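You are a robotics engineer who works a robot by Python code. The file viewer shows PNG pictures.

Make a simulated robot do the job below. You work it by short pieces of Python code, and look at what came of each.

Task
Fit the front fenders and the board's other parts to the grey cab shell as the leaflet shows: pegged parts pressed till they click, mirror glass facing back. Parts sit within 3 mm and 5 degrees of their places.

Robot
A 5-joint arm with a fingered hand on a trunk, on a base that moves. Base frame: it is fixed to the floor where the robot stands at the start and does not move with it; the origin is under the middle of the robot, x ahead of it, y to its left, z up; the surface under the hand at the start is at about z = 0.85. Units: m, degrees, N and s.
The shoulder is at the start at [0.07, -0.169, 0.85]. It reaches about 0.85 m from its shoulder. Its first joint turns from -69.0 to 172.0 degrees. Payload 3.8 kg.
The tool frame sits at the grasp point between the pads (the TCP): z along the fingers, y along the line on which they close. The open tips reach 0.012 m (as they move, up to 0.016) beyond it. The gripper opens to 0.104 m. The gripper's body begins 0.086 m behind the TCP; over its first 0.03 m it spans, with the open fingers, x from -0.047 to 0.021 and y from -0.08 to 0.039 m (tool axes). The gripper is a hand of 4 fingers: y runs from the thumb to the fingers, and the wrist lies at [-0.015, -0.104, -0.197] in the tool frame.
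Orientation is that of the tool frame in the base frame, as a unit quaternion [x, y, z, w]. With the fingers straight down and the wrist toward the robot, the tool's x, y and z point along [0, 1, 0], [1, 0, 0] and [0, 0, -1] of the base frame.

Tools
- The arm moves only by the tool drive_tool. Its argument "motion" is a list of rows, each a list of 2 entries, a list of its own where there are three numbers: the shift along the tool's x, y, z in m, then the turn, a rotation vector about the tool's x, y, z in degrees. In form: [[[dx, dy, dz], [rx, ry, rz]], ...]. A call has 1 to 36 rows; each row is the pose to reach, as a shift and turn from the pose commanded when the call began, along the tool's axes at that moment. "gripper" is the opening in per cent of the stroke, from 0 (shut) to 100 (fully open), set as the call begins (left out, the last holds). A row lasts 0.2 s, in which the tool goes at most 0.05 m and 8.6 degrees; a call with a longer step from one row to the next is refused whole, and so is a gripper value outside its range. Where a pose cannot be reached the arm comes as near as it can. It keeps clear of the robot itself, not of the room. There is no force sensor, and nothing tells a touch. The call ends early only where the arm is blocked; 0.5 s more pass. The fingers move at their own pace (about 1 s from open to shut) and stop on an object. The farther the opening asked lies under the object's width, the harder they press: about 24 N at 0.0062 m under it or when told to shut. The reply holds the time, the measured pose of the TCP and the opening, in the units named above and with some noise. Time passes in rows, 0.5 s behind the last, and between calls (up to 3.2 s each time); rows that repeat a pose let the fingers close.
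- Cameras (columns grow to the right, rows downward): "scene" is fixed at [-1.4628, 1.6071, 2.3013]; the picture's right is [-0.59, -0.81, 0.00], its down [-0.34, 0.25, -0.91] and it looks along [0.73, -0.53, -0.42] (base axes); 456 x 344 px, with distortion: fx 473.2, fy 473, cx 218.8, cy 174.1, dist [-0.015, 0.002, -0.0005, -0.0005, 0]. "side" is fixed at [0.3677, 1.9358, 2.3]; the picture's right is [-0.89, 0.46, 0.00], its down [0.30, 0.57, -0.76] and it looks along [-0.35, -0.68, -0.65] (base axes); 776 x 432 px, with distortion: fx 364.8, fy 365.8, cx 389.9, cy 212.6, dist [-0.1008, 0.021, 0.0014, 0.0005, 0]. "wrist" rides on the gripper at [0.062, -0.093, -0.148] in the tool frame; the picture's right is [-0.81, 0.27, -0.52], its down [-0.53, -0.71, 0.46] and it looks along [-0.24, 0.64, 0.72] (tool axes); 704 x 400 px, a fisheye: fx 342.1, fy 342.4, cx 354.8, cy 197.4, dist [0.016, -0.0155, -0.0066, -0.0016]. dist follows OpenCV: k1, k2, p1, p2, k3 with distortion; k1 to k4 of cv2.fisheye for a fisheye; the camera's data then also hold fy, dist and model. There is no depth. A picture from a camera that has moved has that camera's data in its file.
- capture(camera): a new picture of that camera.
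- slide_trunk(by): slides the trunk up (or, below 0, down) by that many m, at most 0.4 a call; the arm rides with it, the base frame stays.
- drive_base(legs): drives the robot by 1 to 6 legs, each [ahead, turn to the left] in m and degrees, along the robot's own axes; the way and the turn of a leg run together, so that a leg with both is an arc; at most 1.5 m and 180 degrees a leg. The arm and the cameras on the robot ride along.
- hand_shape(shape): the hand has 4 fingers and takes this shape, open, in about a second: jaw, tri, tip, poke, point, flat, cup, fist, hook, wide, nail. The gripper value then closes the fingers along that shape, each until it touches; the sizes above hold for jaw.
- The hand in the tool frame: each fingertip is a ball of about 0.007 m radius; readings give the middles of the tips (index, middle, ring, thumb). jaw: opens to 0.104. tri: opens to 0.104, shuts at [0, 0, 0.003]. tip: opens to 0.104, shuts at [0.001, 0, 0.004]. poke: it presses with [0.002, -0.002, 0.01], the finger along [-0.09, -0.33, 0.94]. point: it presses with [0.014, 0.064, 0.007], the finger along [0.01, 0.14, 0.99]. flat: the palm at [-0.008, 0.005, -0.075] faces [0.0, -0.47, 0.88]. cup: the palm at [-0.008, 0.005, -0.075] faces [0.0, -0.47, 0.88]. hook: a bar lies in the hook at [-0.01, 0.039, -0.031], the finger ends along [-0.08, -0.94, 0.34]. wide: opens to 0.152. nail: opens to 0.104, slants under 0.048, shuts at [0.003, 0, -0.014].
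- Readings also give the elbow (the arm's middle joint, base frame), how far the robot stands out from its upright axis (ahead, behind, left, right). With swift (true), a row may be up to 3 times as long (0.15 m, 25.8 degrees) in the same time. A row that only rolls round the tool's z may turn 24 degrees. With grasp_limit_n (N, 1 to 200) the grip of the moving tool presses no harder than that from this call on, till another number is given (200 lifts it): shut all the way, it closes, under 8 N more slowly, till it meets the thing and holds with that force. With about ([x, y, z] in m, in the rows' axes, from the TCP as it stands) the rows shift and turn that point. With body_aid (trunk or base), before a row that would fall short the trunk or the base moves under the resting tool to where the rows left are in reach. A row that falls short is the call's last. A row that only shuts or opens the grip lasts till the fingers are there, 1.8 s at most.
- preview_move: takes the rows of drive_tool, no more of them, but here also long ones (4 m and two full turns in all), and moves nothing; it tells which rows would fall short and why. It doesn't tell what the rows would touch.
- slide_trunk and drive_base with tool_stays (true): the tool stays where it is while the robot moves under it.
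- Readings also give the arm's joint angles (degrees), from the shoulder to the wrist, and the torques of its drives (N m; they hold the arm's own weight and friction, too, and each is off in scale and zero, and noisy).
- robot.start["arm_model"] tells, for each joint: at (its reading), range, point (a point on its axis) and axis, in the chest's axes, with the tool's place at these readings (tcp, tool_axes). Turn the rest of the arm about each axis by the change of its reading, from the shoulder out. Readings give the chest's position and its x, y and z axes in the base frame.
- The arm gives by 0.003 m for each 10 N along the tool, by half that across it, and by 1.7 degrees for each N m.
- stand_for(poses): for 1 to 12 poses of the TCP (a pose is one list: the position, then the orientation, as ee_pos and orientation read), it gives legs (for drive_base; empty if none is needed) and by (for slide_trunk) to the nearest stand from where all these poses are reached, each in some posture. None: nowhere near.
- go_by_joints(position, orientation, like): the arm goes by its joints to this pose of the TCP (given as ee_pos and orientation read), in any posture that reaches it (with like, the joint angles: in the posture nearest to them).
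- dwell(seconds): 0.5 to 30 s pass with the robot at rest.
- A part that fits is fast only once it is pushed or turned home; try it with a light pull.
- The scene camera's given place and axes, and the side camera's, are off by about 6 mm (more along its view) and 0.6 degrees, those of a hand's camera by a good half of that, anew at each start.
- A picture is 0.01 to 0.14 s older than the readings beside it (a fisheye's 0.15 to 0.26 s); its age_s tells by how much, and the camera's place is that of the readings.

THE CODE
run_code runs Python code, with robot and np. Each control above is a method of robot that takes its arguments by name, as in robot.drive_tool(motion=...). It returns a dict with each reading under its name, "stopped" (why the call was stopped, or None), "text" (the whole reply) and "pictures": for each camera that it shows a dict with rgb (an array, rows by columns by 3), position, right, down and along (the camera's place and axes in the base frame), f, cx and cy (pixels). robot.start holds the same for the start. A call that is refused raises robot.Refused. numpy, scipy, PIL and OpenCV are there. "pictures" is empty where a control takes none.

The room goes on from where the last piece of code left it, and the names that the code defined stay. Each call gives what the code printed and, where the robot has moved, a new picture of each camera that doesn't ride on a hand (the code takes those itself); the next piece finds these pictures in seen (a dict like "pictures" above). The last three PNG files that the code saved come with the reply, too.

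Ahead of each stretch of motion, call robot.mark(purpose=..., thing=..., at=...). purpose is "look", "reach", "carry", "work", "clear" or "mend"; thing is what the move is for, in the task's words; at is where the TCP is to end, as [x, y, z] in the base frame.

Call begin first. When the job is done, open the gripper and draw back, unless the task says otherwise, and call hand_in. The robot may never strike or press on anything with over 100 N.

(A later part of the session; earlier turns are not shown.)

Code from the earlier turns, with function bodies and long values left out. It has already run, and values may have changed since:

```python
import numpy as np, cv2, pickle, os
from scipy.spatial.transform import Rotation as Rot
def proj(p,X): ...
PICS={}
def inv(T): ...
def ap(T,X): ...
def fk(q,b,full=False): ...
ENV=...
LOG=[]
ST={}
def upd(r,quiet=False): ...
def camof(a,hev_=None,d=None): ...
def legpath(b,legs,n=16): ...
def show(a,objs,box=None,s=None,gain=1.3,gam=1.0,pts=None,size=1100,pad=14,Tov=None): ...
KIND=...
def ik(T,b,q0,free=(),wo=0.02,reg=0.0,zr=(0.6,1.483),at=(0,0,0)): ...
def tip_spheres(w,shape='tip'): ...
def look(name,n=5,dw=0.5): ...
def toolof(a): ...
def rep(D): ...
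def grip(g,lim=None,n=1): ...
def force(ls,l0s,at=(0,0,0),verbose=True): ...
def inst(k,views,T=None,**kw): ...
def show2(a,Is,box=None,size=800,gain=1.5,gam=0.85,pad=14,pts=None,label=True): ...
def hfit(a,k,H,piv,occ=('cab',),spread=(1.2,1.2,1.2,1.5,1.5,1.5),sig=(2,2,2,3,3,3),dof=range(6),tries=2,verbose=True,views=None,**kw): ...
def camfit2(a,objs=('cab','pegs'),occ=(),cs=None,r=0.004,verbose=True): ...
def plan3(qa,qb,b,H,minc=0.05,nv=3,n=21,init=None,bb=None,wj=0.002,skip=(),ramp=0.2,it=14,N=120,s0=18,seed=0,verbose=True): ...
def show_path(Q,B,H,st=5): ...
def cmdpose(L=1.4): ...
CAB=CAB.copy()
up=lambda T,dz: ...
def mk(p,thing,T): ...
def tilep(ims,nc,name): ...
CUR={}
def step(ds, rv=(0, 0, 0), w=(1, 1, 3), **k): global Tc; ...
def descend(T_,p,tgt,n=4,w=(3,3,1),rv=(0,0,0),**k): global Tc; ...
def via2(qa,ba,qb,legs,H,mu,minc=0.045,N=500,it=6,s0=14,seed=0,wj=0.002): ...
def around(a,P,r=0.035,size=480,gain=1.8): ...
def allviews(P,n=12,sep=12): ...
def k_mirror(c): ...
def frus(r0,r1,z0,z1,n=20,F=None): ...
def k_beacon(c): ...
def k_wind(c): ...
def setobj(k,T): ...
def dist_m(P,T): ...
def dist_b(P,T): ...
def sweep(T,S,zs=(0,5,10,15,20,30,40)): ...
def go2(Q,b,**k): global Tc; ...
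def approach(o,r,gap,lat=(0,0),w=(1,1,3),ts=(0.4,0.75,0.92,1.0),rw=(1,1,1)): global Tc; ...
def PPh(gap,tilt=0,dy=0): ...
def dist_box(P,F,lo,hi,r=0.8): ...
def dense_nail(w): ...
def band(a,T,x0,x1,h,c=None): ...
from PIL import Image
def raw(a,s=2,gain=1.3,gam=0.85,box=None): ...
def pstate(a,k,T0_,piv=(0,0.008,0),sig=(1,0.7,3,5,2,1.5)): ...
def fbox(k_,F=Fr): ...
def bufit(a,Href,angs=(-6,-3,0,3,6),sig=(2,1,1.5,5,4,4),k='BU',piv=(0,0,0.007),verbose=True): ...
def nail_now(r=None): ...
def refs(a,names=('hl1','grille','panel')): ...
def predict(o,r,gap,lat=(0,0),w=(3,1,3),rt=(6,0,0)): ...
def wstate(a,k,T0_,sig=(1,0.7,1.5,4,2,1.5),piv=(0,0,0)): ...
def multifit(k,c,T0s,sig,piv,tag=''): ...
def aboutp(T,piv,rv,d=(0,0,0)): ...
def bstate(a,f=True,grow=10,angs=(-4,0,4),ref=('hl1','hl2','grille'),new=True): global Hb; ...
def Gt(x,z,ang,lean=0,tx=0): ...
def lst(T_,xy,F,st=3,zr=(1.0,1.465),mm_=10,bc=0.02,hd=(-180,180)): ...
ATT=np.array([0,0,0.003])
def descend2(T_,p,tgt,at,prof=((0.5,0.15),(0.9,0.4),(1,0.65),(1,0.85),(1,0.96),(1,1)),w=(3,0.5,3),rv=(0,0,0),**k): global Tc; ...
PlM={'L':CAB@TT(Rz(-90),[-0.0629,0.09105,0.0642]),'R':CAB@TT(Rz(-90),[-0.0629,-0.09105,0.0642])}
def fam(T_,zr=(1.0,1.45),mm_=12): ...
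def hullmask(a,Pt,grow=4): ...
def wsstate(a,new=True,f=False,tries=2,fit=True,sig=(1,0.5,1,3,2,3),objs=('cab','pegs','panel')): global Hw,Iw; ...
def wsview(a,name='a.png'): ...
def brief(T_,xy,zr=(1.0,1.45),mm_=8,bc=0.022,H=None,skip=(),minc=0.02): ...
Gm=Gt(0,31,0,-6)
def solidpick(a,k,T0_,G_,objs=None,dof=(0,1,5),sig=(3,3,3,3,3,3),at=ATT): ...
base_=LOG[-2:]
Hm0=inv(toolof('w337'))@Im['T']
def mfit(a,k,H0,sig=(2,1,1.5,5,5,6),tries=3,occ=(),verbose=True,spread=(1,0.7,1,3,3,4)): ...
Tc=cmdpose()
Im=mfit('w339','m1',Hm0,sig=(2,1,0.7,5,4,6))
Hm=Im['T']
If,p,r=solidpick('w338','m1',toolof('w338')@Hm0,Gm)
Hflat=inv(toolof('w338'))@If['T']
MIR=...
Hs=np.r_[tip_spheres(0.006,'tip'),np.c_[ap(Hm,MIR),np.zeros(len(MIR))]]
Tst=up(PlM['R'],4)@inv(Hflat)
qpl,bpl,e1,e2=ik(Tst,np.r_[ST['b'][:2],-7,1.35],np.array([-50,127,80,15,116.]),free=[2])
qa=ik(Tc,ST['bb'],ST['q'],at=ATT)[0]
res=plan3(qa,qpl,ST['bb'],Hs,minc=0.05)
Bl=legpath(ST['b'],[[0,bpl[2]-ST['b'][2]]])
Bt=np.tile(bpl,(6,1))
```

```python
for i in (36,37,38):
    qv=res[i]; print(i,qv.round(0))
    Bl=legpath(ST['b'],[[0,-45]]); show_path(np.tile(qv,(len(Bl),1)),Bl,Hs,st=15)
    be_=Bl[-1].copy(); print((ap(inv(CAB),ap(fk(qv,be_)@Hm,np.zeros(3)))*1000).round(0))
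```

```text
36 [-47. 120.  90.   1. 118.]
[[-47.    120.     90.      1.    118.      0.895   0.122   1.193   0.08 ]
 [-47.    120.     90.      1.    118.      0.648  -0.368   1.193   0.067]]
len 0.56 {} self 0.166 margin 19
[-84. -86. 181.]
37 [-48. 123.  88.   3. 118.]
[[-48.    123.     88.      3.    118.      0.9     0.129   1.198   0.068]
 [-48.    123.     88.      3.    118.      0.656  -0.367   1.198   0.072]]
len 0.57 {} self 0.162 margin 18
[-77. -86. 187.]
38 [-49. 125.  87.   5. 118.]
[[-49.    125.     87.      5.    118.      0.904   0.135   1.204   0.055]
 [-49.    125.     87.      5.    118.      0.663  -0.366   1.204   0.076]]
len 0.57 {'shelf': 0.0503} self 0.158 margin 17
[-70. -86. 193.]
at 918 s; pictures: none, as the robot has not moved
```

```python
go2(res[:39],ST['bb'])
r_=upd(robot.drive_base(legs=[[0,round(float(-8.0-ST['b'][2]),2)]]))
r_=upd(robot.slide_trunk(by=-0.072))
Tc=cmdpose(); ST['bb']=ST['b'].copy()
MH=np.array([[-5.85,0,0],[5.85,0,0]])/1000
def mstate(a,k,Pl,new=True,f=False,fit=True,objs=('cab','pegs','panel'),occ=('cab',),sig=(1,0.6,0.5,3,3,5),pts=None,holes=MH,tries=3):
    global Hm,Im
    if new: look(a)
    if 'mask0' not in PICS[a]: PICS[a]['mask0']=PICS[a]['mask'].copy()
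    PICS[a]['mask']=PICS[a]['mask0']*(1-hullmask(a,ap(Hm,MIR if pts is None else pts),3)); camfit2(a,list(objs),occ=occ); PICS[a]['mask']=PICS[a]['mask0']
    if fit: Im=mfit(a,k,Hm,sig=sig,occ=('cab',),tries=tries,spread=(0.6,0.5,0.4,2,2,4)); Hm=Im['T']
    P=toolof(a)@Hm; o=(ap(P,holes)-ap(Pl,holes))@CAB[:3,:3]*1000
    r=np.degrees(Rot.from_matrix(CAB[:3,:3].T@P[:3,:3]@Pl[:3,:3].T@CAB[:3,:3]).as_rotvec())
    print(a,'holes (cab axes)',o.round(2).tolist(),'deg',r.round(2),'cmd-cam',((Tc[:3,3]-toolof(a)[:3,3])@CAB[:3,:3]*1000).round(1),'w',ST['r']['gripper_width'],'F',force(LOG[-2:],base_,ATT,verbose=False).round(1) if f else '')
    CUR.update(a=a,H=Hm,F=CAB,at=ap(Hm,holes.mean(0)),holes=holes,Pl=Pl); return o,r
Hm=Hflat.copy()
o,r=mstate('w340','m1',PlM['R'],fit=False)
Image.fromarray(raw('w340')).save('a.png')
print(ik(up(PlM['R'],4)@inv(Hm),ST['b'],qpl,free=[3]))
```

```text
rows 18 t 922.1 None q [-49.2 125.8  86.2   5.6 118.8] w 0.0051 tq [12.36  8.29 -0.46 -0.31  0.01] err [1.47 0.43 1.05] []
t 924.7 stop None tcp [0.659, -0.3708, 1.2038] q [-49.  125.6  86.4   5.4 118.6] b [ 0.1777  0.1757 -8.6325  1.4841] w 0.005 tq [11.82  9.   -1.19 -0.17  0.08]
t 926.1 stop None tcp [0.6597, -0.3714, 1.1329] q [-49.  125.5  86.4   5.5 118.6] b [ 0.1787  0.1742 -8.5976  1.4114] w 0.005 tq [12.    9.07 -0.82 -0.17  0.06]
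cam w340 coarse 0.80 [-1.2  1.2  0.2 -0.3  0.3  0. ] [1161, 452, 352]
w340 holes (cab axes) [[-11.6, 0.76, 56.89], [-12.52, 0.81, 56.38]] deg [ 2.4  -2.95 -4.61] cmd-cam [-1.1 -0.2 -0.5] w 0.005 F 
(array([-50.8891, 130.1962,  82.9702,   9.7342, 117.7906]), array([ 0.1788,  0.174 , -8.5976,  1.3514]), np.float64(6.9113055285318175e-12), np.float64(2.5270879850240554e-11))
at 927 s; pictures: scene, side, a.png
```

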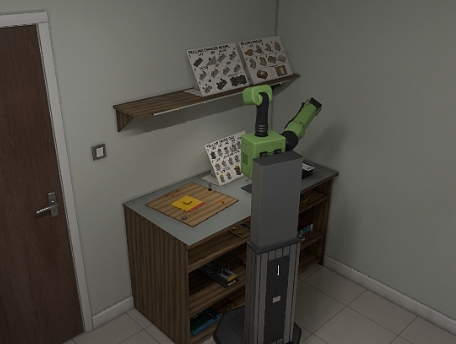

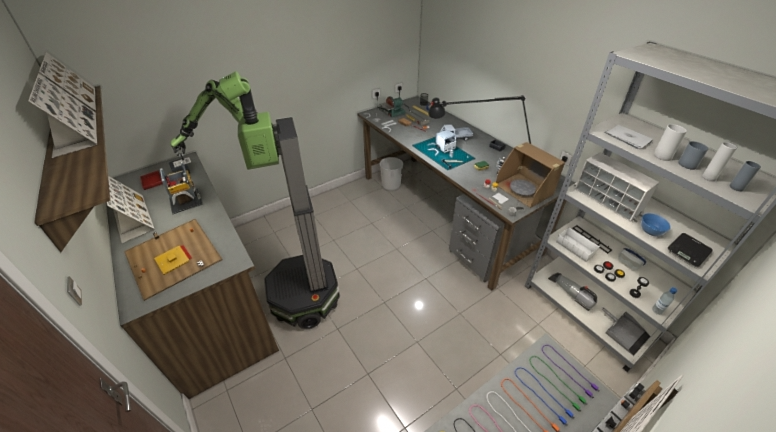

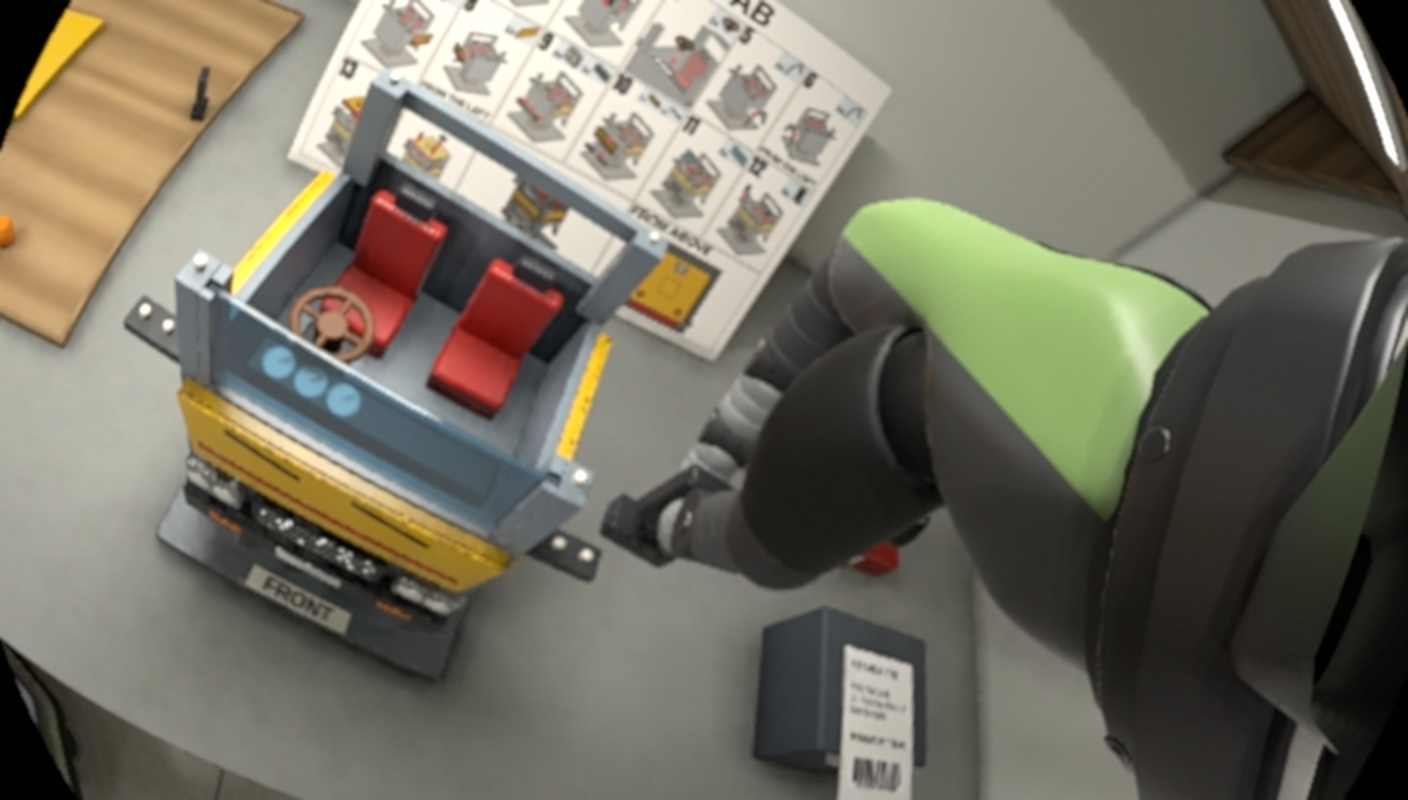

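```python
o,r=mstate('w340','m1',PlM['R'],new=False,sig=(1,0.7,0.4,4,1.5,6))
print(KIND['pegs'][1])
ims=[show2('w340',[Im],size=700,pad=14,gain=2.0)]
for P in ((-63,-91,66),(-63,91,66),(-62,-70,114),(-62,70,114),(63,-67,114)):
    u=proj(camof('w340'),ap(CAB,np.array([P])/1000))[0]; ims.append(show('w340',['pegs'],box=(int(u[0]-18),int(u[1]-18),int(u[0]+18),int(u[1]+18)),size=620,gain=1.0))
tilep([i[:620,:620] for i in ims],3,'a.png')
```

```text
cam w340 coarse 0.80 [-1.2  1.2  0.2 -0.3  0.3  0. ] [1161, 452, 352]
  hfit w340 score 118 change at piv [-0.11  0.48 -0.05] [-0.9  -1.07 -0.6 ]
  hfit w340 score 118 change at piv [-0.09  0.49 -0.04] [-0.95 -1.02 -0.56]
  hfit w340 score 117 change at piv [-0.1   0.48 -0.05] [-0.9  -1.05 -0.56]
   tcp in part [-0.3 -1.2 33. ] [ 0.9   1.19 -1.19] base in tool [ 2.49  0.65 35.93]
w340 holes (cab axes) [[-11.59, 0.28, 56.73], [-12.65, 0.33, 56.43]] deg [ 1.38 -2.   -5.22] cmd-cam [-1.1 -0.2 -0.5] w 0.005 F 
{'r': 2.05, 'h': 4.3, 'ch': 0.3, 'trx': np.float64(62.98805922470469), 'tfx': np.float64(-61.85327253250573), 'tfy': np.float64(69.92212328559387), 'sx': np.float64(32.122368273353175), 'so': np.float64(42.472519160395244), 'si': np.float64(20.77027481664024), 'mx': np.float64(-62.87653976258829), 'mo': np.float64(96.91136383612408), 'mi': np.float64(85.24555451028239), 'dx': np.float64(-44.33958961418532), 'dl': np.float64(40.06262568942458), 'dr': np.float64(-23.68780372024804), 'py': np.float64(47.88270145208714), 'pz': np.float64(38.99496939612521), 'gy': np.float64(22.026174967756397), 'gz': np.float64(-17.411216237772276), 'hi': np.float64(48.07378722377596), 'ho': np.float64(64.13542323655253), 'hz': np.float64(-17.27414780221718), 'by': np.float64(49.89878329150643), 'bz': np.float64(-51.31039684029387), 'd1x': -38.0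, 'd1z': 26.7, 'd2x': 27.7, 'd2z': 38.3, 'f1x': -21.2, 'f1z': -7.3, 'f2x': 23.7, 'f2z': -1.9, 'try': np.float64(66.87906519718379)}
at 927 s; pictures: a.png
```

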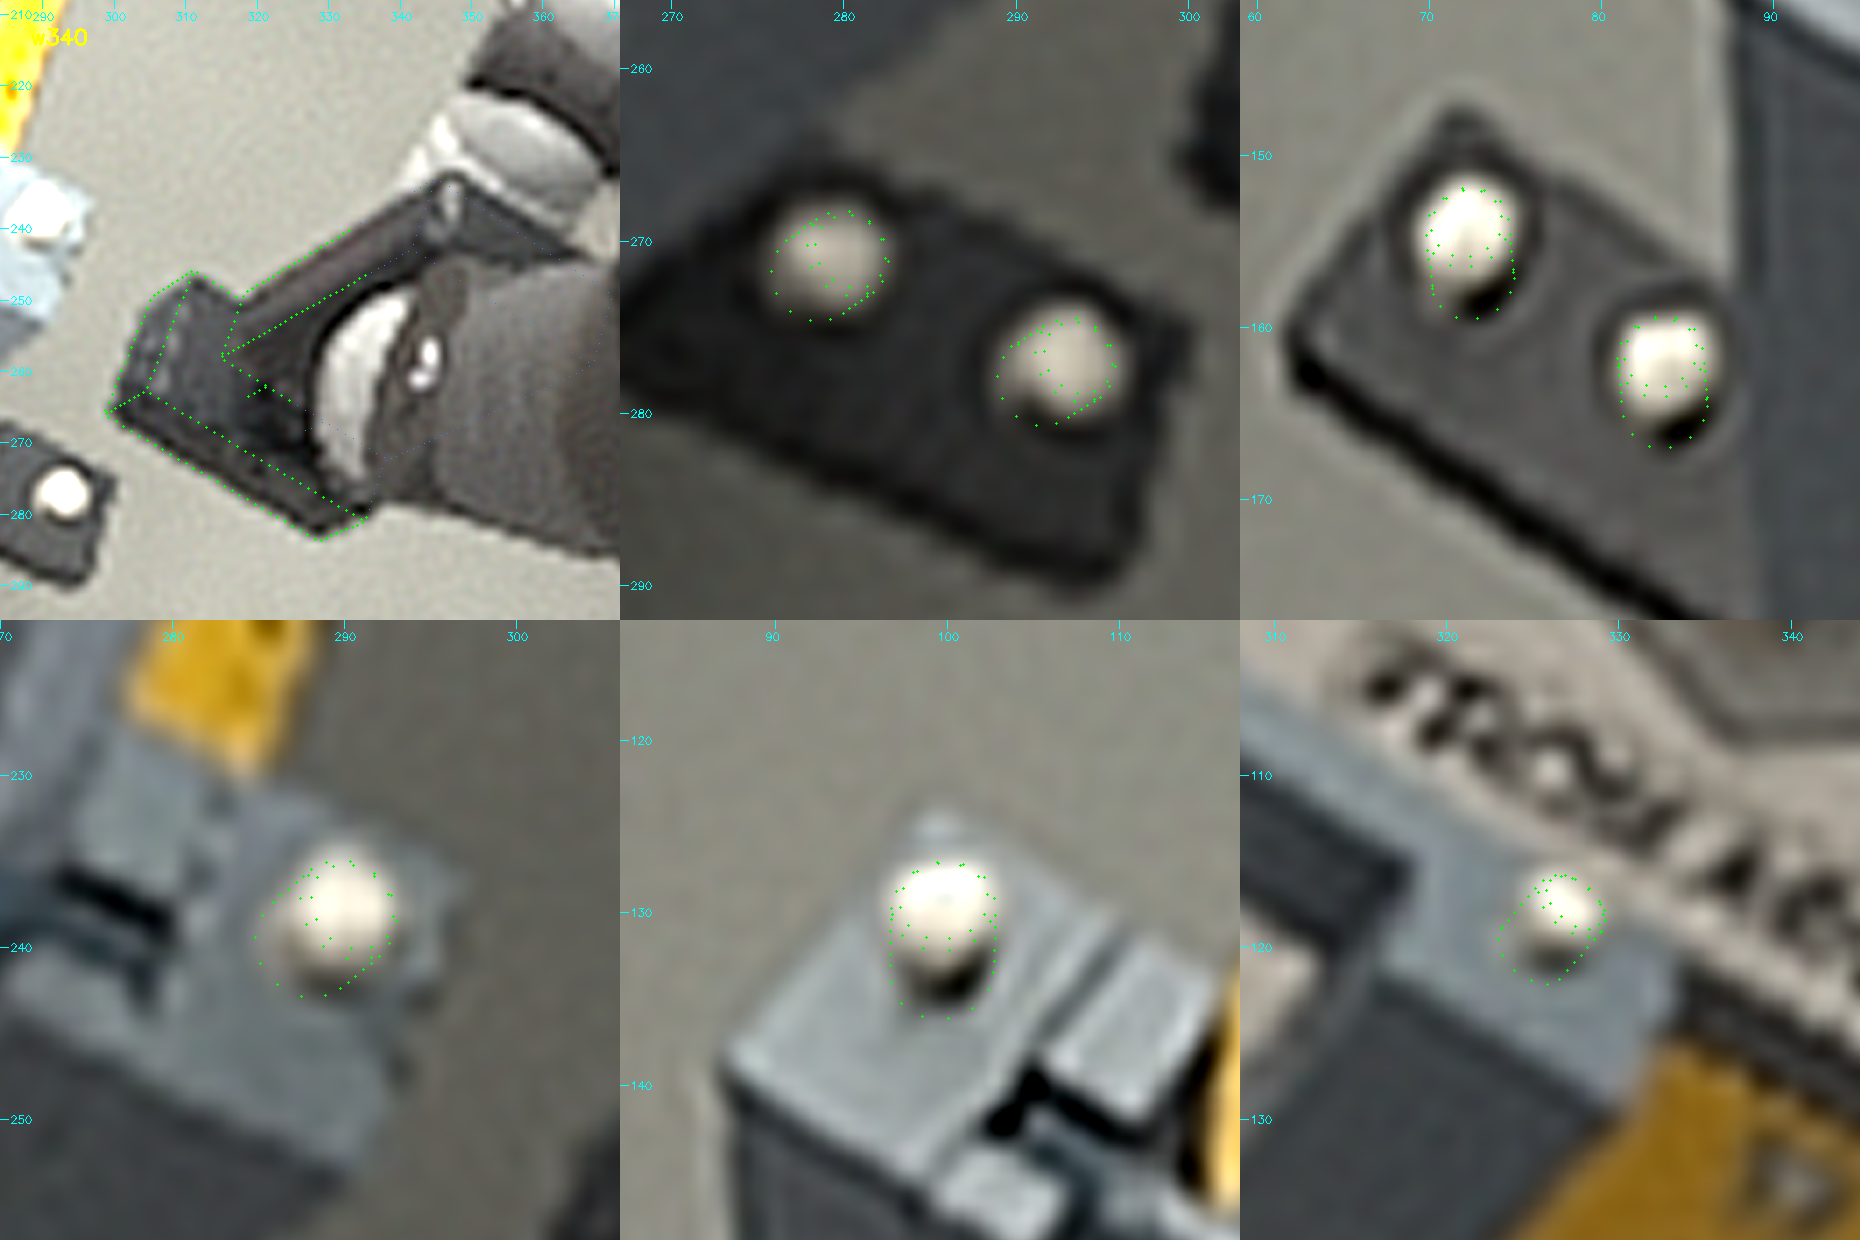

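```python
approach(o,r,64,w=(2,2,1),ts=(0.5,0.85,1.0))
r_=upd(robot.slide_trunk(by=-0.0545))
Tc=cmdpose(); ST['bb']=ST['b'].copy()
o,r=mstate('w341','m1',PlM['R'],sig=(1,0.5,0.3,3,1.5,5))
base_=LOG[-2:]
def mview(a,name='a.png',pad=24):
    c=camof(a); u=proj(c,(toolof(a)@Hm)[:3,3][None])[0]; bx=(int(u[0]-pad-8),int(u[1]-pad-8),int(u[0]+pad+8),int(u[1]+pad+8))
    tilep([show2(a,[Im],box=bx,size=900,gain=2.6),raw(a,s=900/(bx[2]-bx[0]),gain=2.6,box=bx)],2,name)
mview('w341')
```

```text
end q [-50.7 129.7  83.4   9.1 118.5] mm 0.00 deg [-0.51  0.43 -1.61]
nudge t 927.7 None w 0.005 tq [13.38  8.31 -1.13 -0.24  0.07] []
t 928.9 stop None tcp [0.6716, -0.3692, 1.0859] q [-51.  130.1  82.9   9.2 119.1] b [ 0.1776  0.1751 -8.5976  1.3576] w 0.005 tq [13.11  7.65 -1.26 -0.4   0.04]
cam w341 coarse 0.83 [-2.3  0.7 -0.6  1.1  1.1 -0.8] [1083, 298, 348]
  hfit w341 score 77 change at piv [0.42 0.17 0.03] [ 1.96  0.09 -6.98]
  hfit w341 score 76 change at piv [0.42 0.14 0.02] [ 1.99  0.1  -7.04]
  hfit w341 score 70 change at piv [ 0.13 -0.   -0.03] [0.13 0.32 0.2 ]
   tcp in part [-0.6 -1.4 33. ] [-1.13  1.13  5.78] base in tool [ 2.08  1.92 35.94]
w341 holes (cab axes) [[2.09, -1.02, 9.33], [0.26, -0.88, 9.41]] deg [-0.54 -1.45 -8.98] cmd-cam [-0.7 -0.  -0. ] w 0.005 F
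at 929 s; pictures: scene, side, a.png
```

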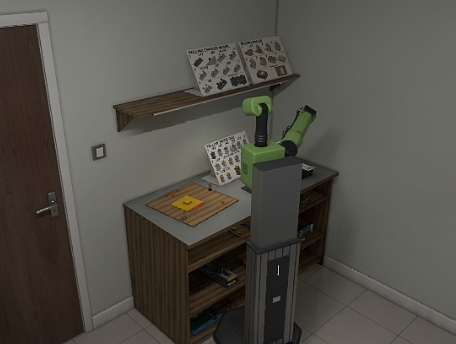

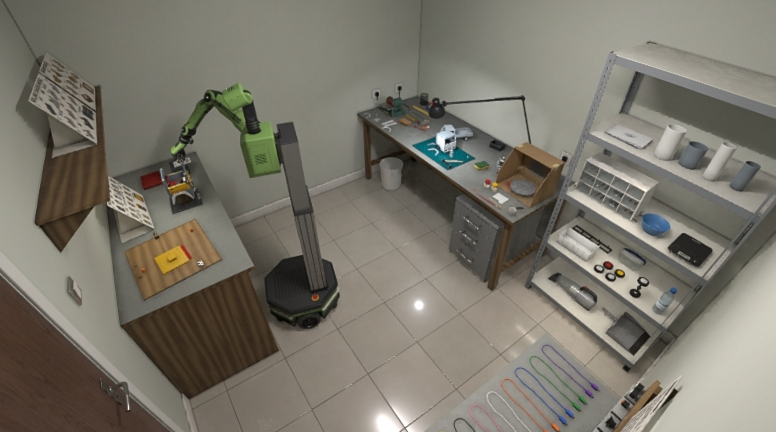

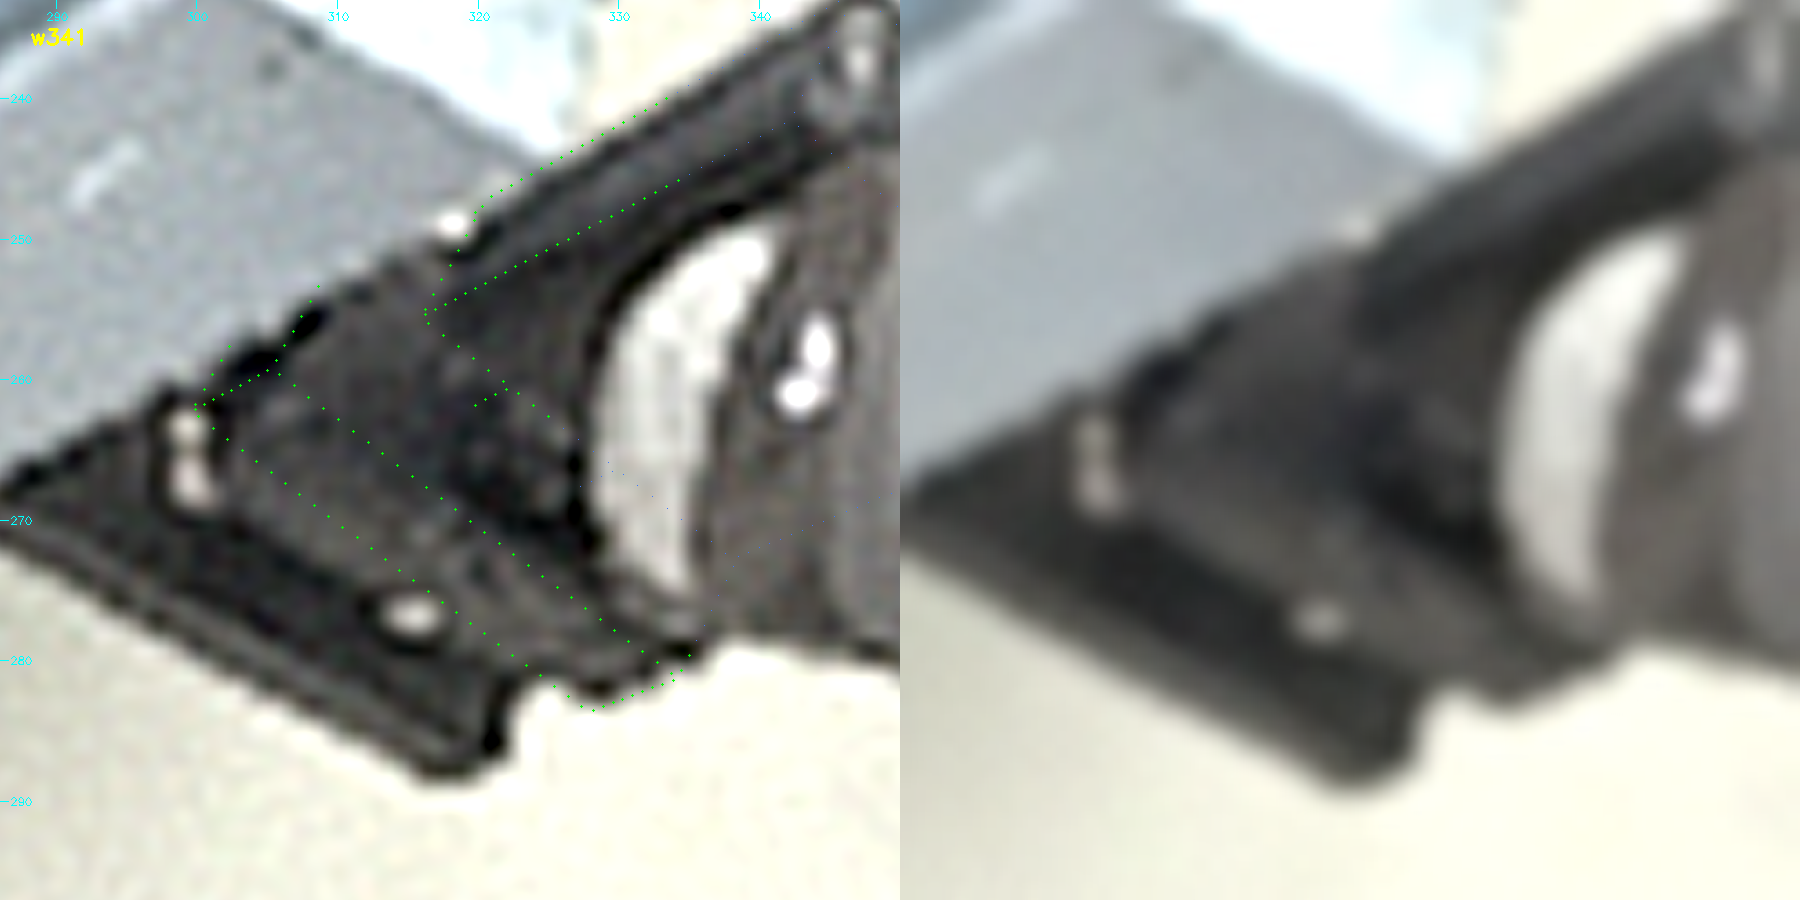

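```python
Hm=Hflat.copy(); _=mstate('w340','m1',PlM['R'],new=False,sig=(1,0.7,0.4,4,1.5,6)); Hm340=Hm.copy()
def fixedI(a,k): return inst(k,[a],Hm,hand=True,sp=0.0007,occ=[dict(kind='cab',mirror=None,T=CAB)])
o,r=mstate('w341','m1',PlM['R'],new=False,fit=False); Im=fixedI('w341','m1'); mview('w341')
```

```text
cam w340 coarse 0.80 [-1.2  1.2  0.2 -0.3  0.3  0. ] [1161, 452, 352]
  hfit w340 score 118 change at piv [-0.11  0.48 -0.05] [-0.9  -1.07 -0.6 ]
  hfit w340 score 118 change at piv [-0.09  0.49 -0.04] [-0.95 -1.02 -0.56]
  hfit w340 score 117 change at piv [-0.1   0.48 -0.05] [-0.9  -1.05 -0.56]
   tcp in part [-0.3 -1.2 33. ] [ 0.9   1.19 -1.19] base in tool [ 2.49  0.65 35.93]
w340 holes (cab axes) [[-11.59, 0.28, 56.73], [-12.65, 0.33, 56.43]] deg [ 1.38 -2.   -5.22] cmd-cam [ 13.    0.3 -47.2] w 0.005 F 
cam w341 coarse 0.83 [-2.3  0.7 -0.6  1.1  1.1 -0.8] [1083, 298, 348]
w341 holes (cab axes) [[0.14, -0.47, 9.27], [-0.27, -0.47, 9.39]] deg [-0.56  0.55 -2.01] cmd-cam [-0.7 -0.  -0. ] w 0.005 F
at 929 s; pictures: a.png
```

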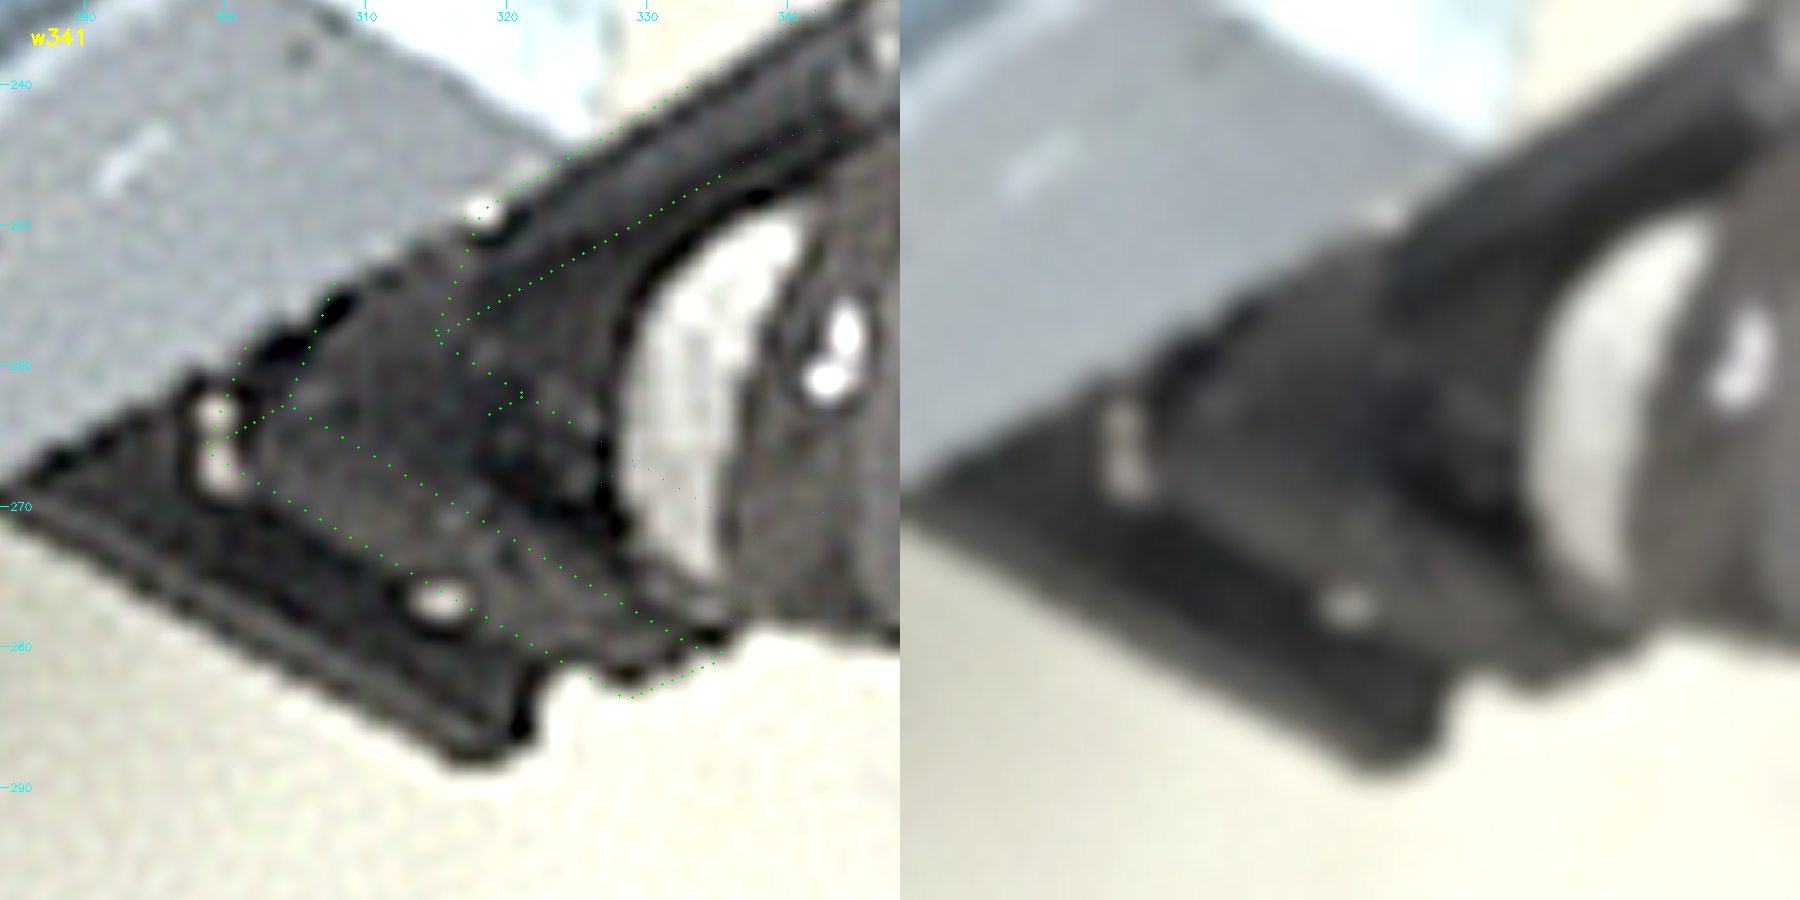

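```python
print(MH*1000, MIR.min(0)*1000, MIR.max(0)*1000)
print((inv(CAB)@PlM['R']).round(4)); print(Hm.round(4))
for w in [(1,1,3),(3,3,3),(1,1,1)]:
    predict(o,r,4.5,w=w,rt=(0,0,0)); predict(o,r,0,w=w,rt=(0,0,0))
mview('w341')
```

```text
[[-5.85  0.    0.  ]
 [ 5.85  0.    0.  ]] [-11.4  -6.2   0. ] [11.4  6.2 41.4]
[[-0.      1.      0.     -0.0629]
 [-1.      0.      0.     -0.0911]
 [ 0.      0.      1.      0.0642]
 [ 0.      0.      0.      1.    ]]
[[-0.9962  0.0221 -0.0837  0.0025]
 [ 0.0209  0.9997  0.0155  0.0007]
 [ 0.084   0.0137 -0.9964  0.0359]
 [ 0.      0.      0.      1.    ]]
gap 4.5 [[0.0, 0.0, 4.3], [-0.0, 0.0, 4.7]] [-2.   1.8 -0.1] [-52.2 131.3  82.5   9.3 117.6]
gap 0 [[0.0, 0.0, -0.3], [-0.0, 0.0, 0.2]] [-2.5  2.4 -0.1] [-53.1 132.   82.4   8.7 117.9]
gap 4.5 [[0.1, 0.0, 4.3], [-0.1, 0.0, 4.7]] [-1.5  1.4 -1.2] [-52.  131.   82.8   8.7 118.5]
gap 0 [[0.1, 0.0, -0.2], [-0.2, 0.0, 0.2]] [-1.9  1.8 -1.6] [-52.9 131.6  82.8   8.  119.1]
gap 4.5 [[0.1, 0.0, 4.3], [-0.1, 0.0, 4.6]] [-1.5  1.4 -1.2] [-52.1 131.   82.8   8.7 118.5]
gap 0 [[0.2, -0.0, -0.2], [-0.2, 0.0, 0.2]] [-1.9  1.8 -1.6] [-52.9 131.6  82.8   8.  119.1]
at 929 s; pictures: a.png
```

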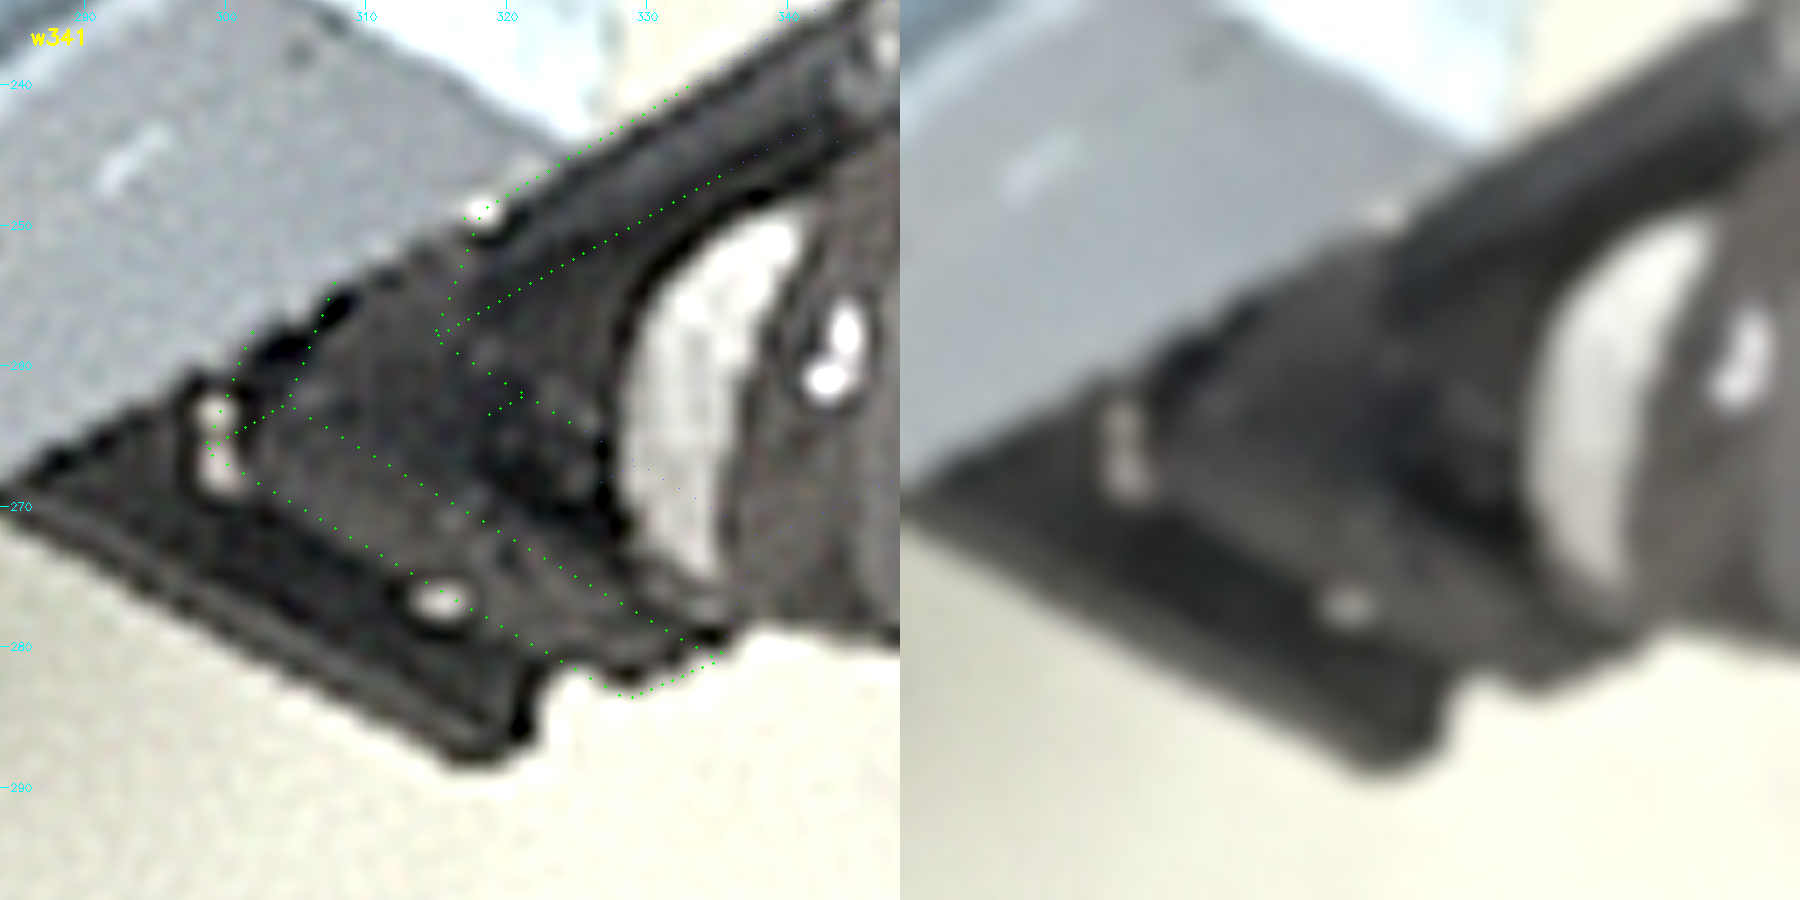

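```python
approach(o,r,4.8,w=(1,1.5,1.5))
o,r=mstate('w342','m1',PlM['R'],fit=False,f=True); Im=fixedI('w342','m1'); mview('w342')
```

```text
end q [-51.6 130.7  83.7   7.6 117.4] mm 0.00 deg [-2.39  1.02 -0.86]
nudge t 930.3 None w 0.005 tq [12.6   8.31 -1.05 -0.22  0.13] []
cam w342 coarse 0.83 [-0.3 -0.2  0.2 -1.3  2.6  0.4] [1054, 293, 337]
w342 holes (cab axes) [[-0.4, 0.65, 5.18], [-0.51, 0.67, 5.67]] deg [-2.37  0.79 -0.54] cmd-cam [-0.1 -0.7 -0.7] w 0.005 F [ 1.9  0.8 -1.1]
at 931 s; pictures: scene, side, a.png
```

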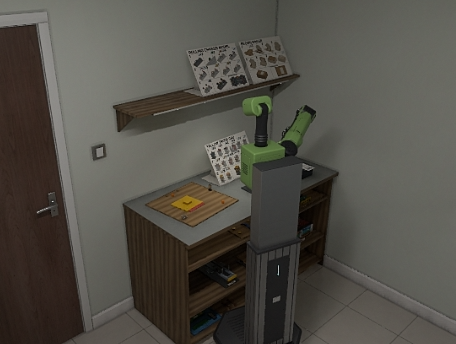

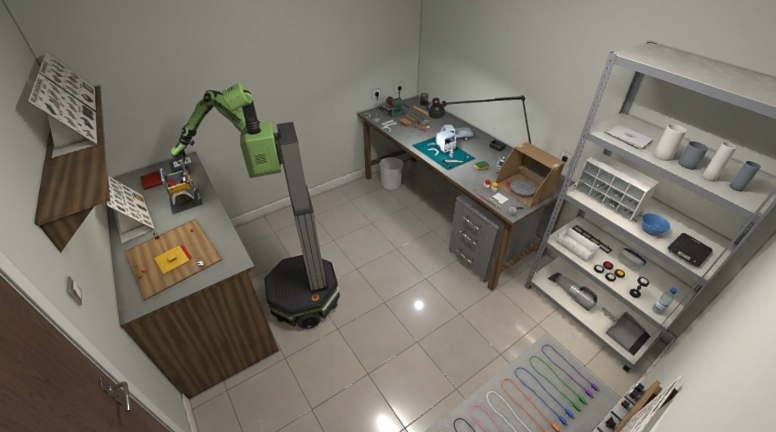

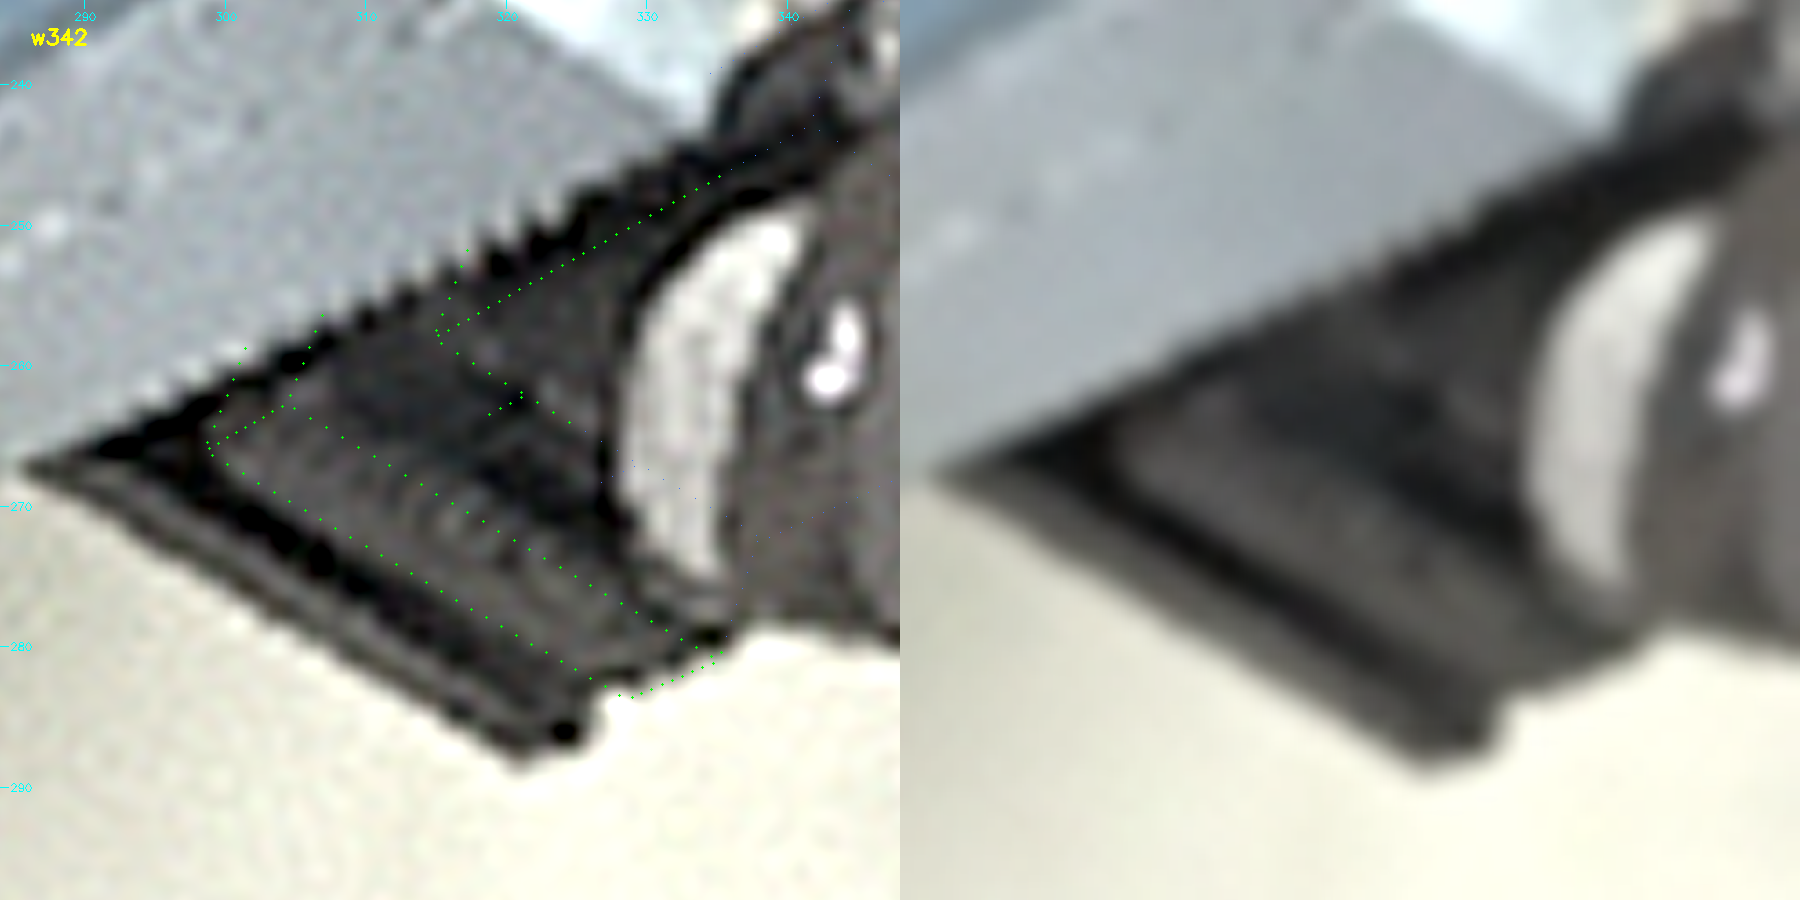

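```python
base_=LOG[-2:]
mk('work','right mirror',up(Tc,-6))
step([[0.4,-0.55,-0.7],[0.4,-0.55,-2.0],[0.4,-0.55,-3.4]],w=(1,1.5,1.5))
o,r=mstate('w343','m1',PlM['R'],fit=False,f=True); Im=fixedI('w343','m1'); mview('w343')
```

```text
end q [-52.3 131.2  83.7   6.7 117.7] mm 0.00 deg [-0.57  0.26 -0.21]
nudge t 932.2 None w 0.005 tq [13.52  7.24 -1.5  -0.25  0.07] []
cam w343 coarse 0.82 [-2.2  0.3 -0.4  1.1 -0.7 -0.1] [1044, 293, 338]
w343 holes (cab axes) [[0.49, -0.37, 1.39], [0.36, -0.35, 1.98]] deg [-2.92  1.31 -0.7 ] cmd-cam [-0.7 -0.2 -0.3] w 0.005 F [-3.2 -0.8  2.5]
at 933 s; pictures: scene, side, a.png
```

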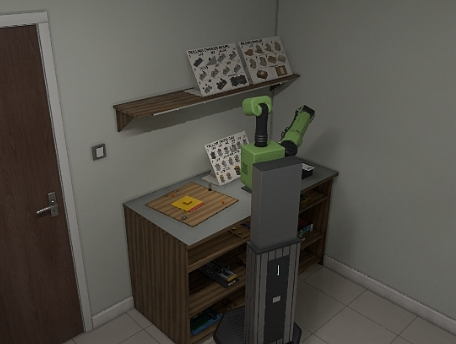

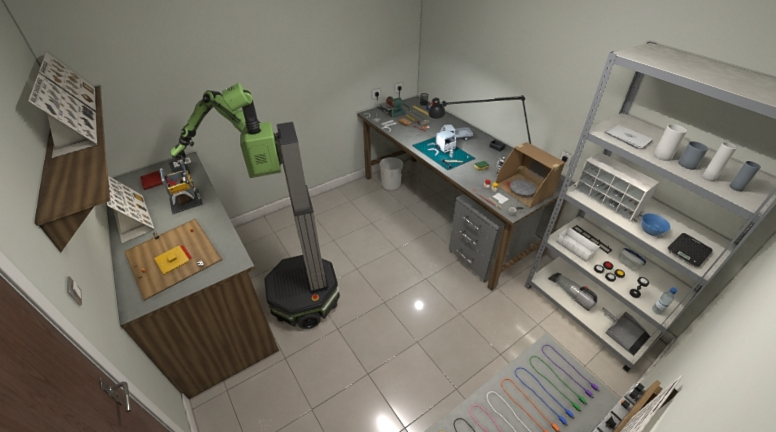

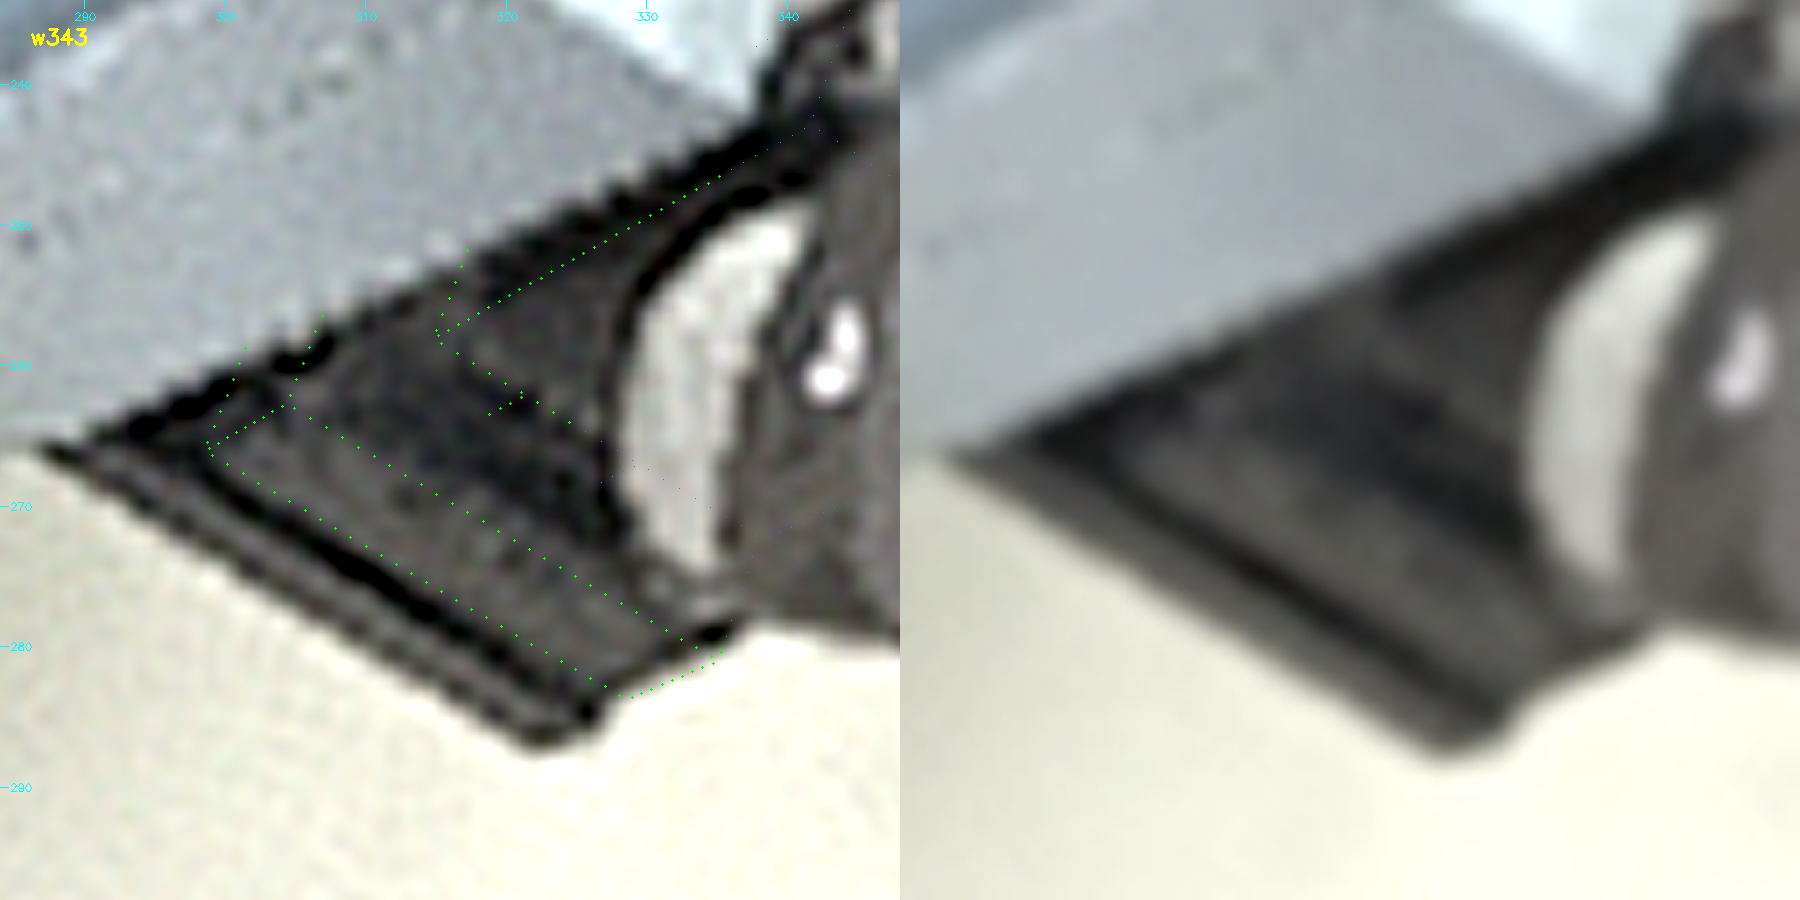

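```python
base_=LOG[-2:]
step([[-0.1,0.1,-2],[-0.1,0.1,-4],[-0.1,0.1,-5.7]],w=(1,1.5,1.5))
o,r=mstate('w344','m1',PlM['R'],fit=False,f=True); Im=fixedI('w344','m1'); mview('w344')
```

```text
end q [-53.2 131.8  84.1   5.3 118.1] mm 0.00 deg [-0.77  0.37 -0.29]
nudge t 933.8 None w 0.0048 tq [10.22  7.55  0.52  0.34  0.11] []
cam w344 coarse 0.82 [-2.1  0.  -0.5 -0.3  2.4  0.7] [1003, 289, 335]
w344 holes (cab axes) [[0.19, -1.06, -2.34], [-0.01, -1.03, -1.53]] deg [-4.    1.4  -1.07] cmd-cam [-0.3  0.4 -2.4] w 0.0048 F [ 3.   1.8 -7. ]
at 934 s; pictures: scene, side, a.png
```

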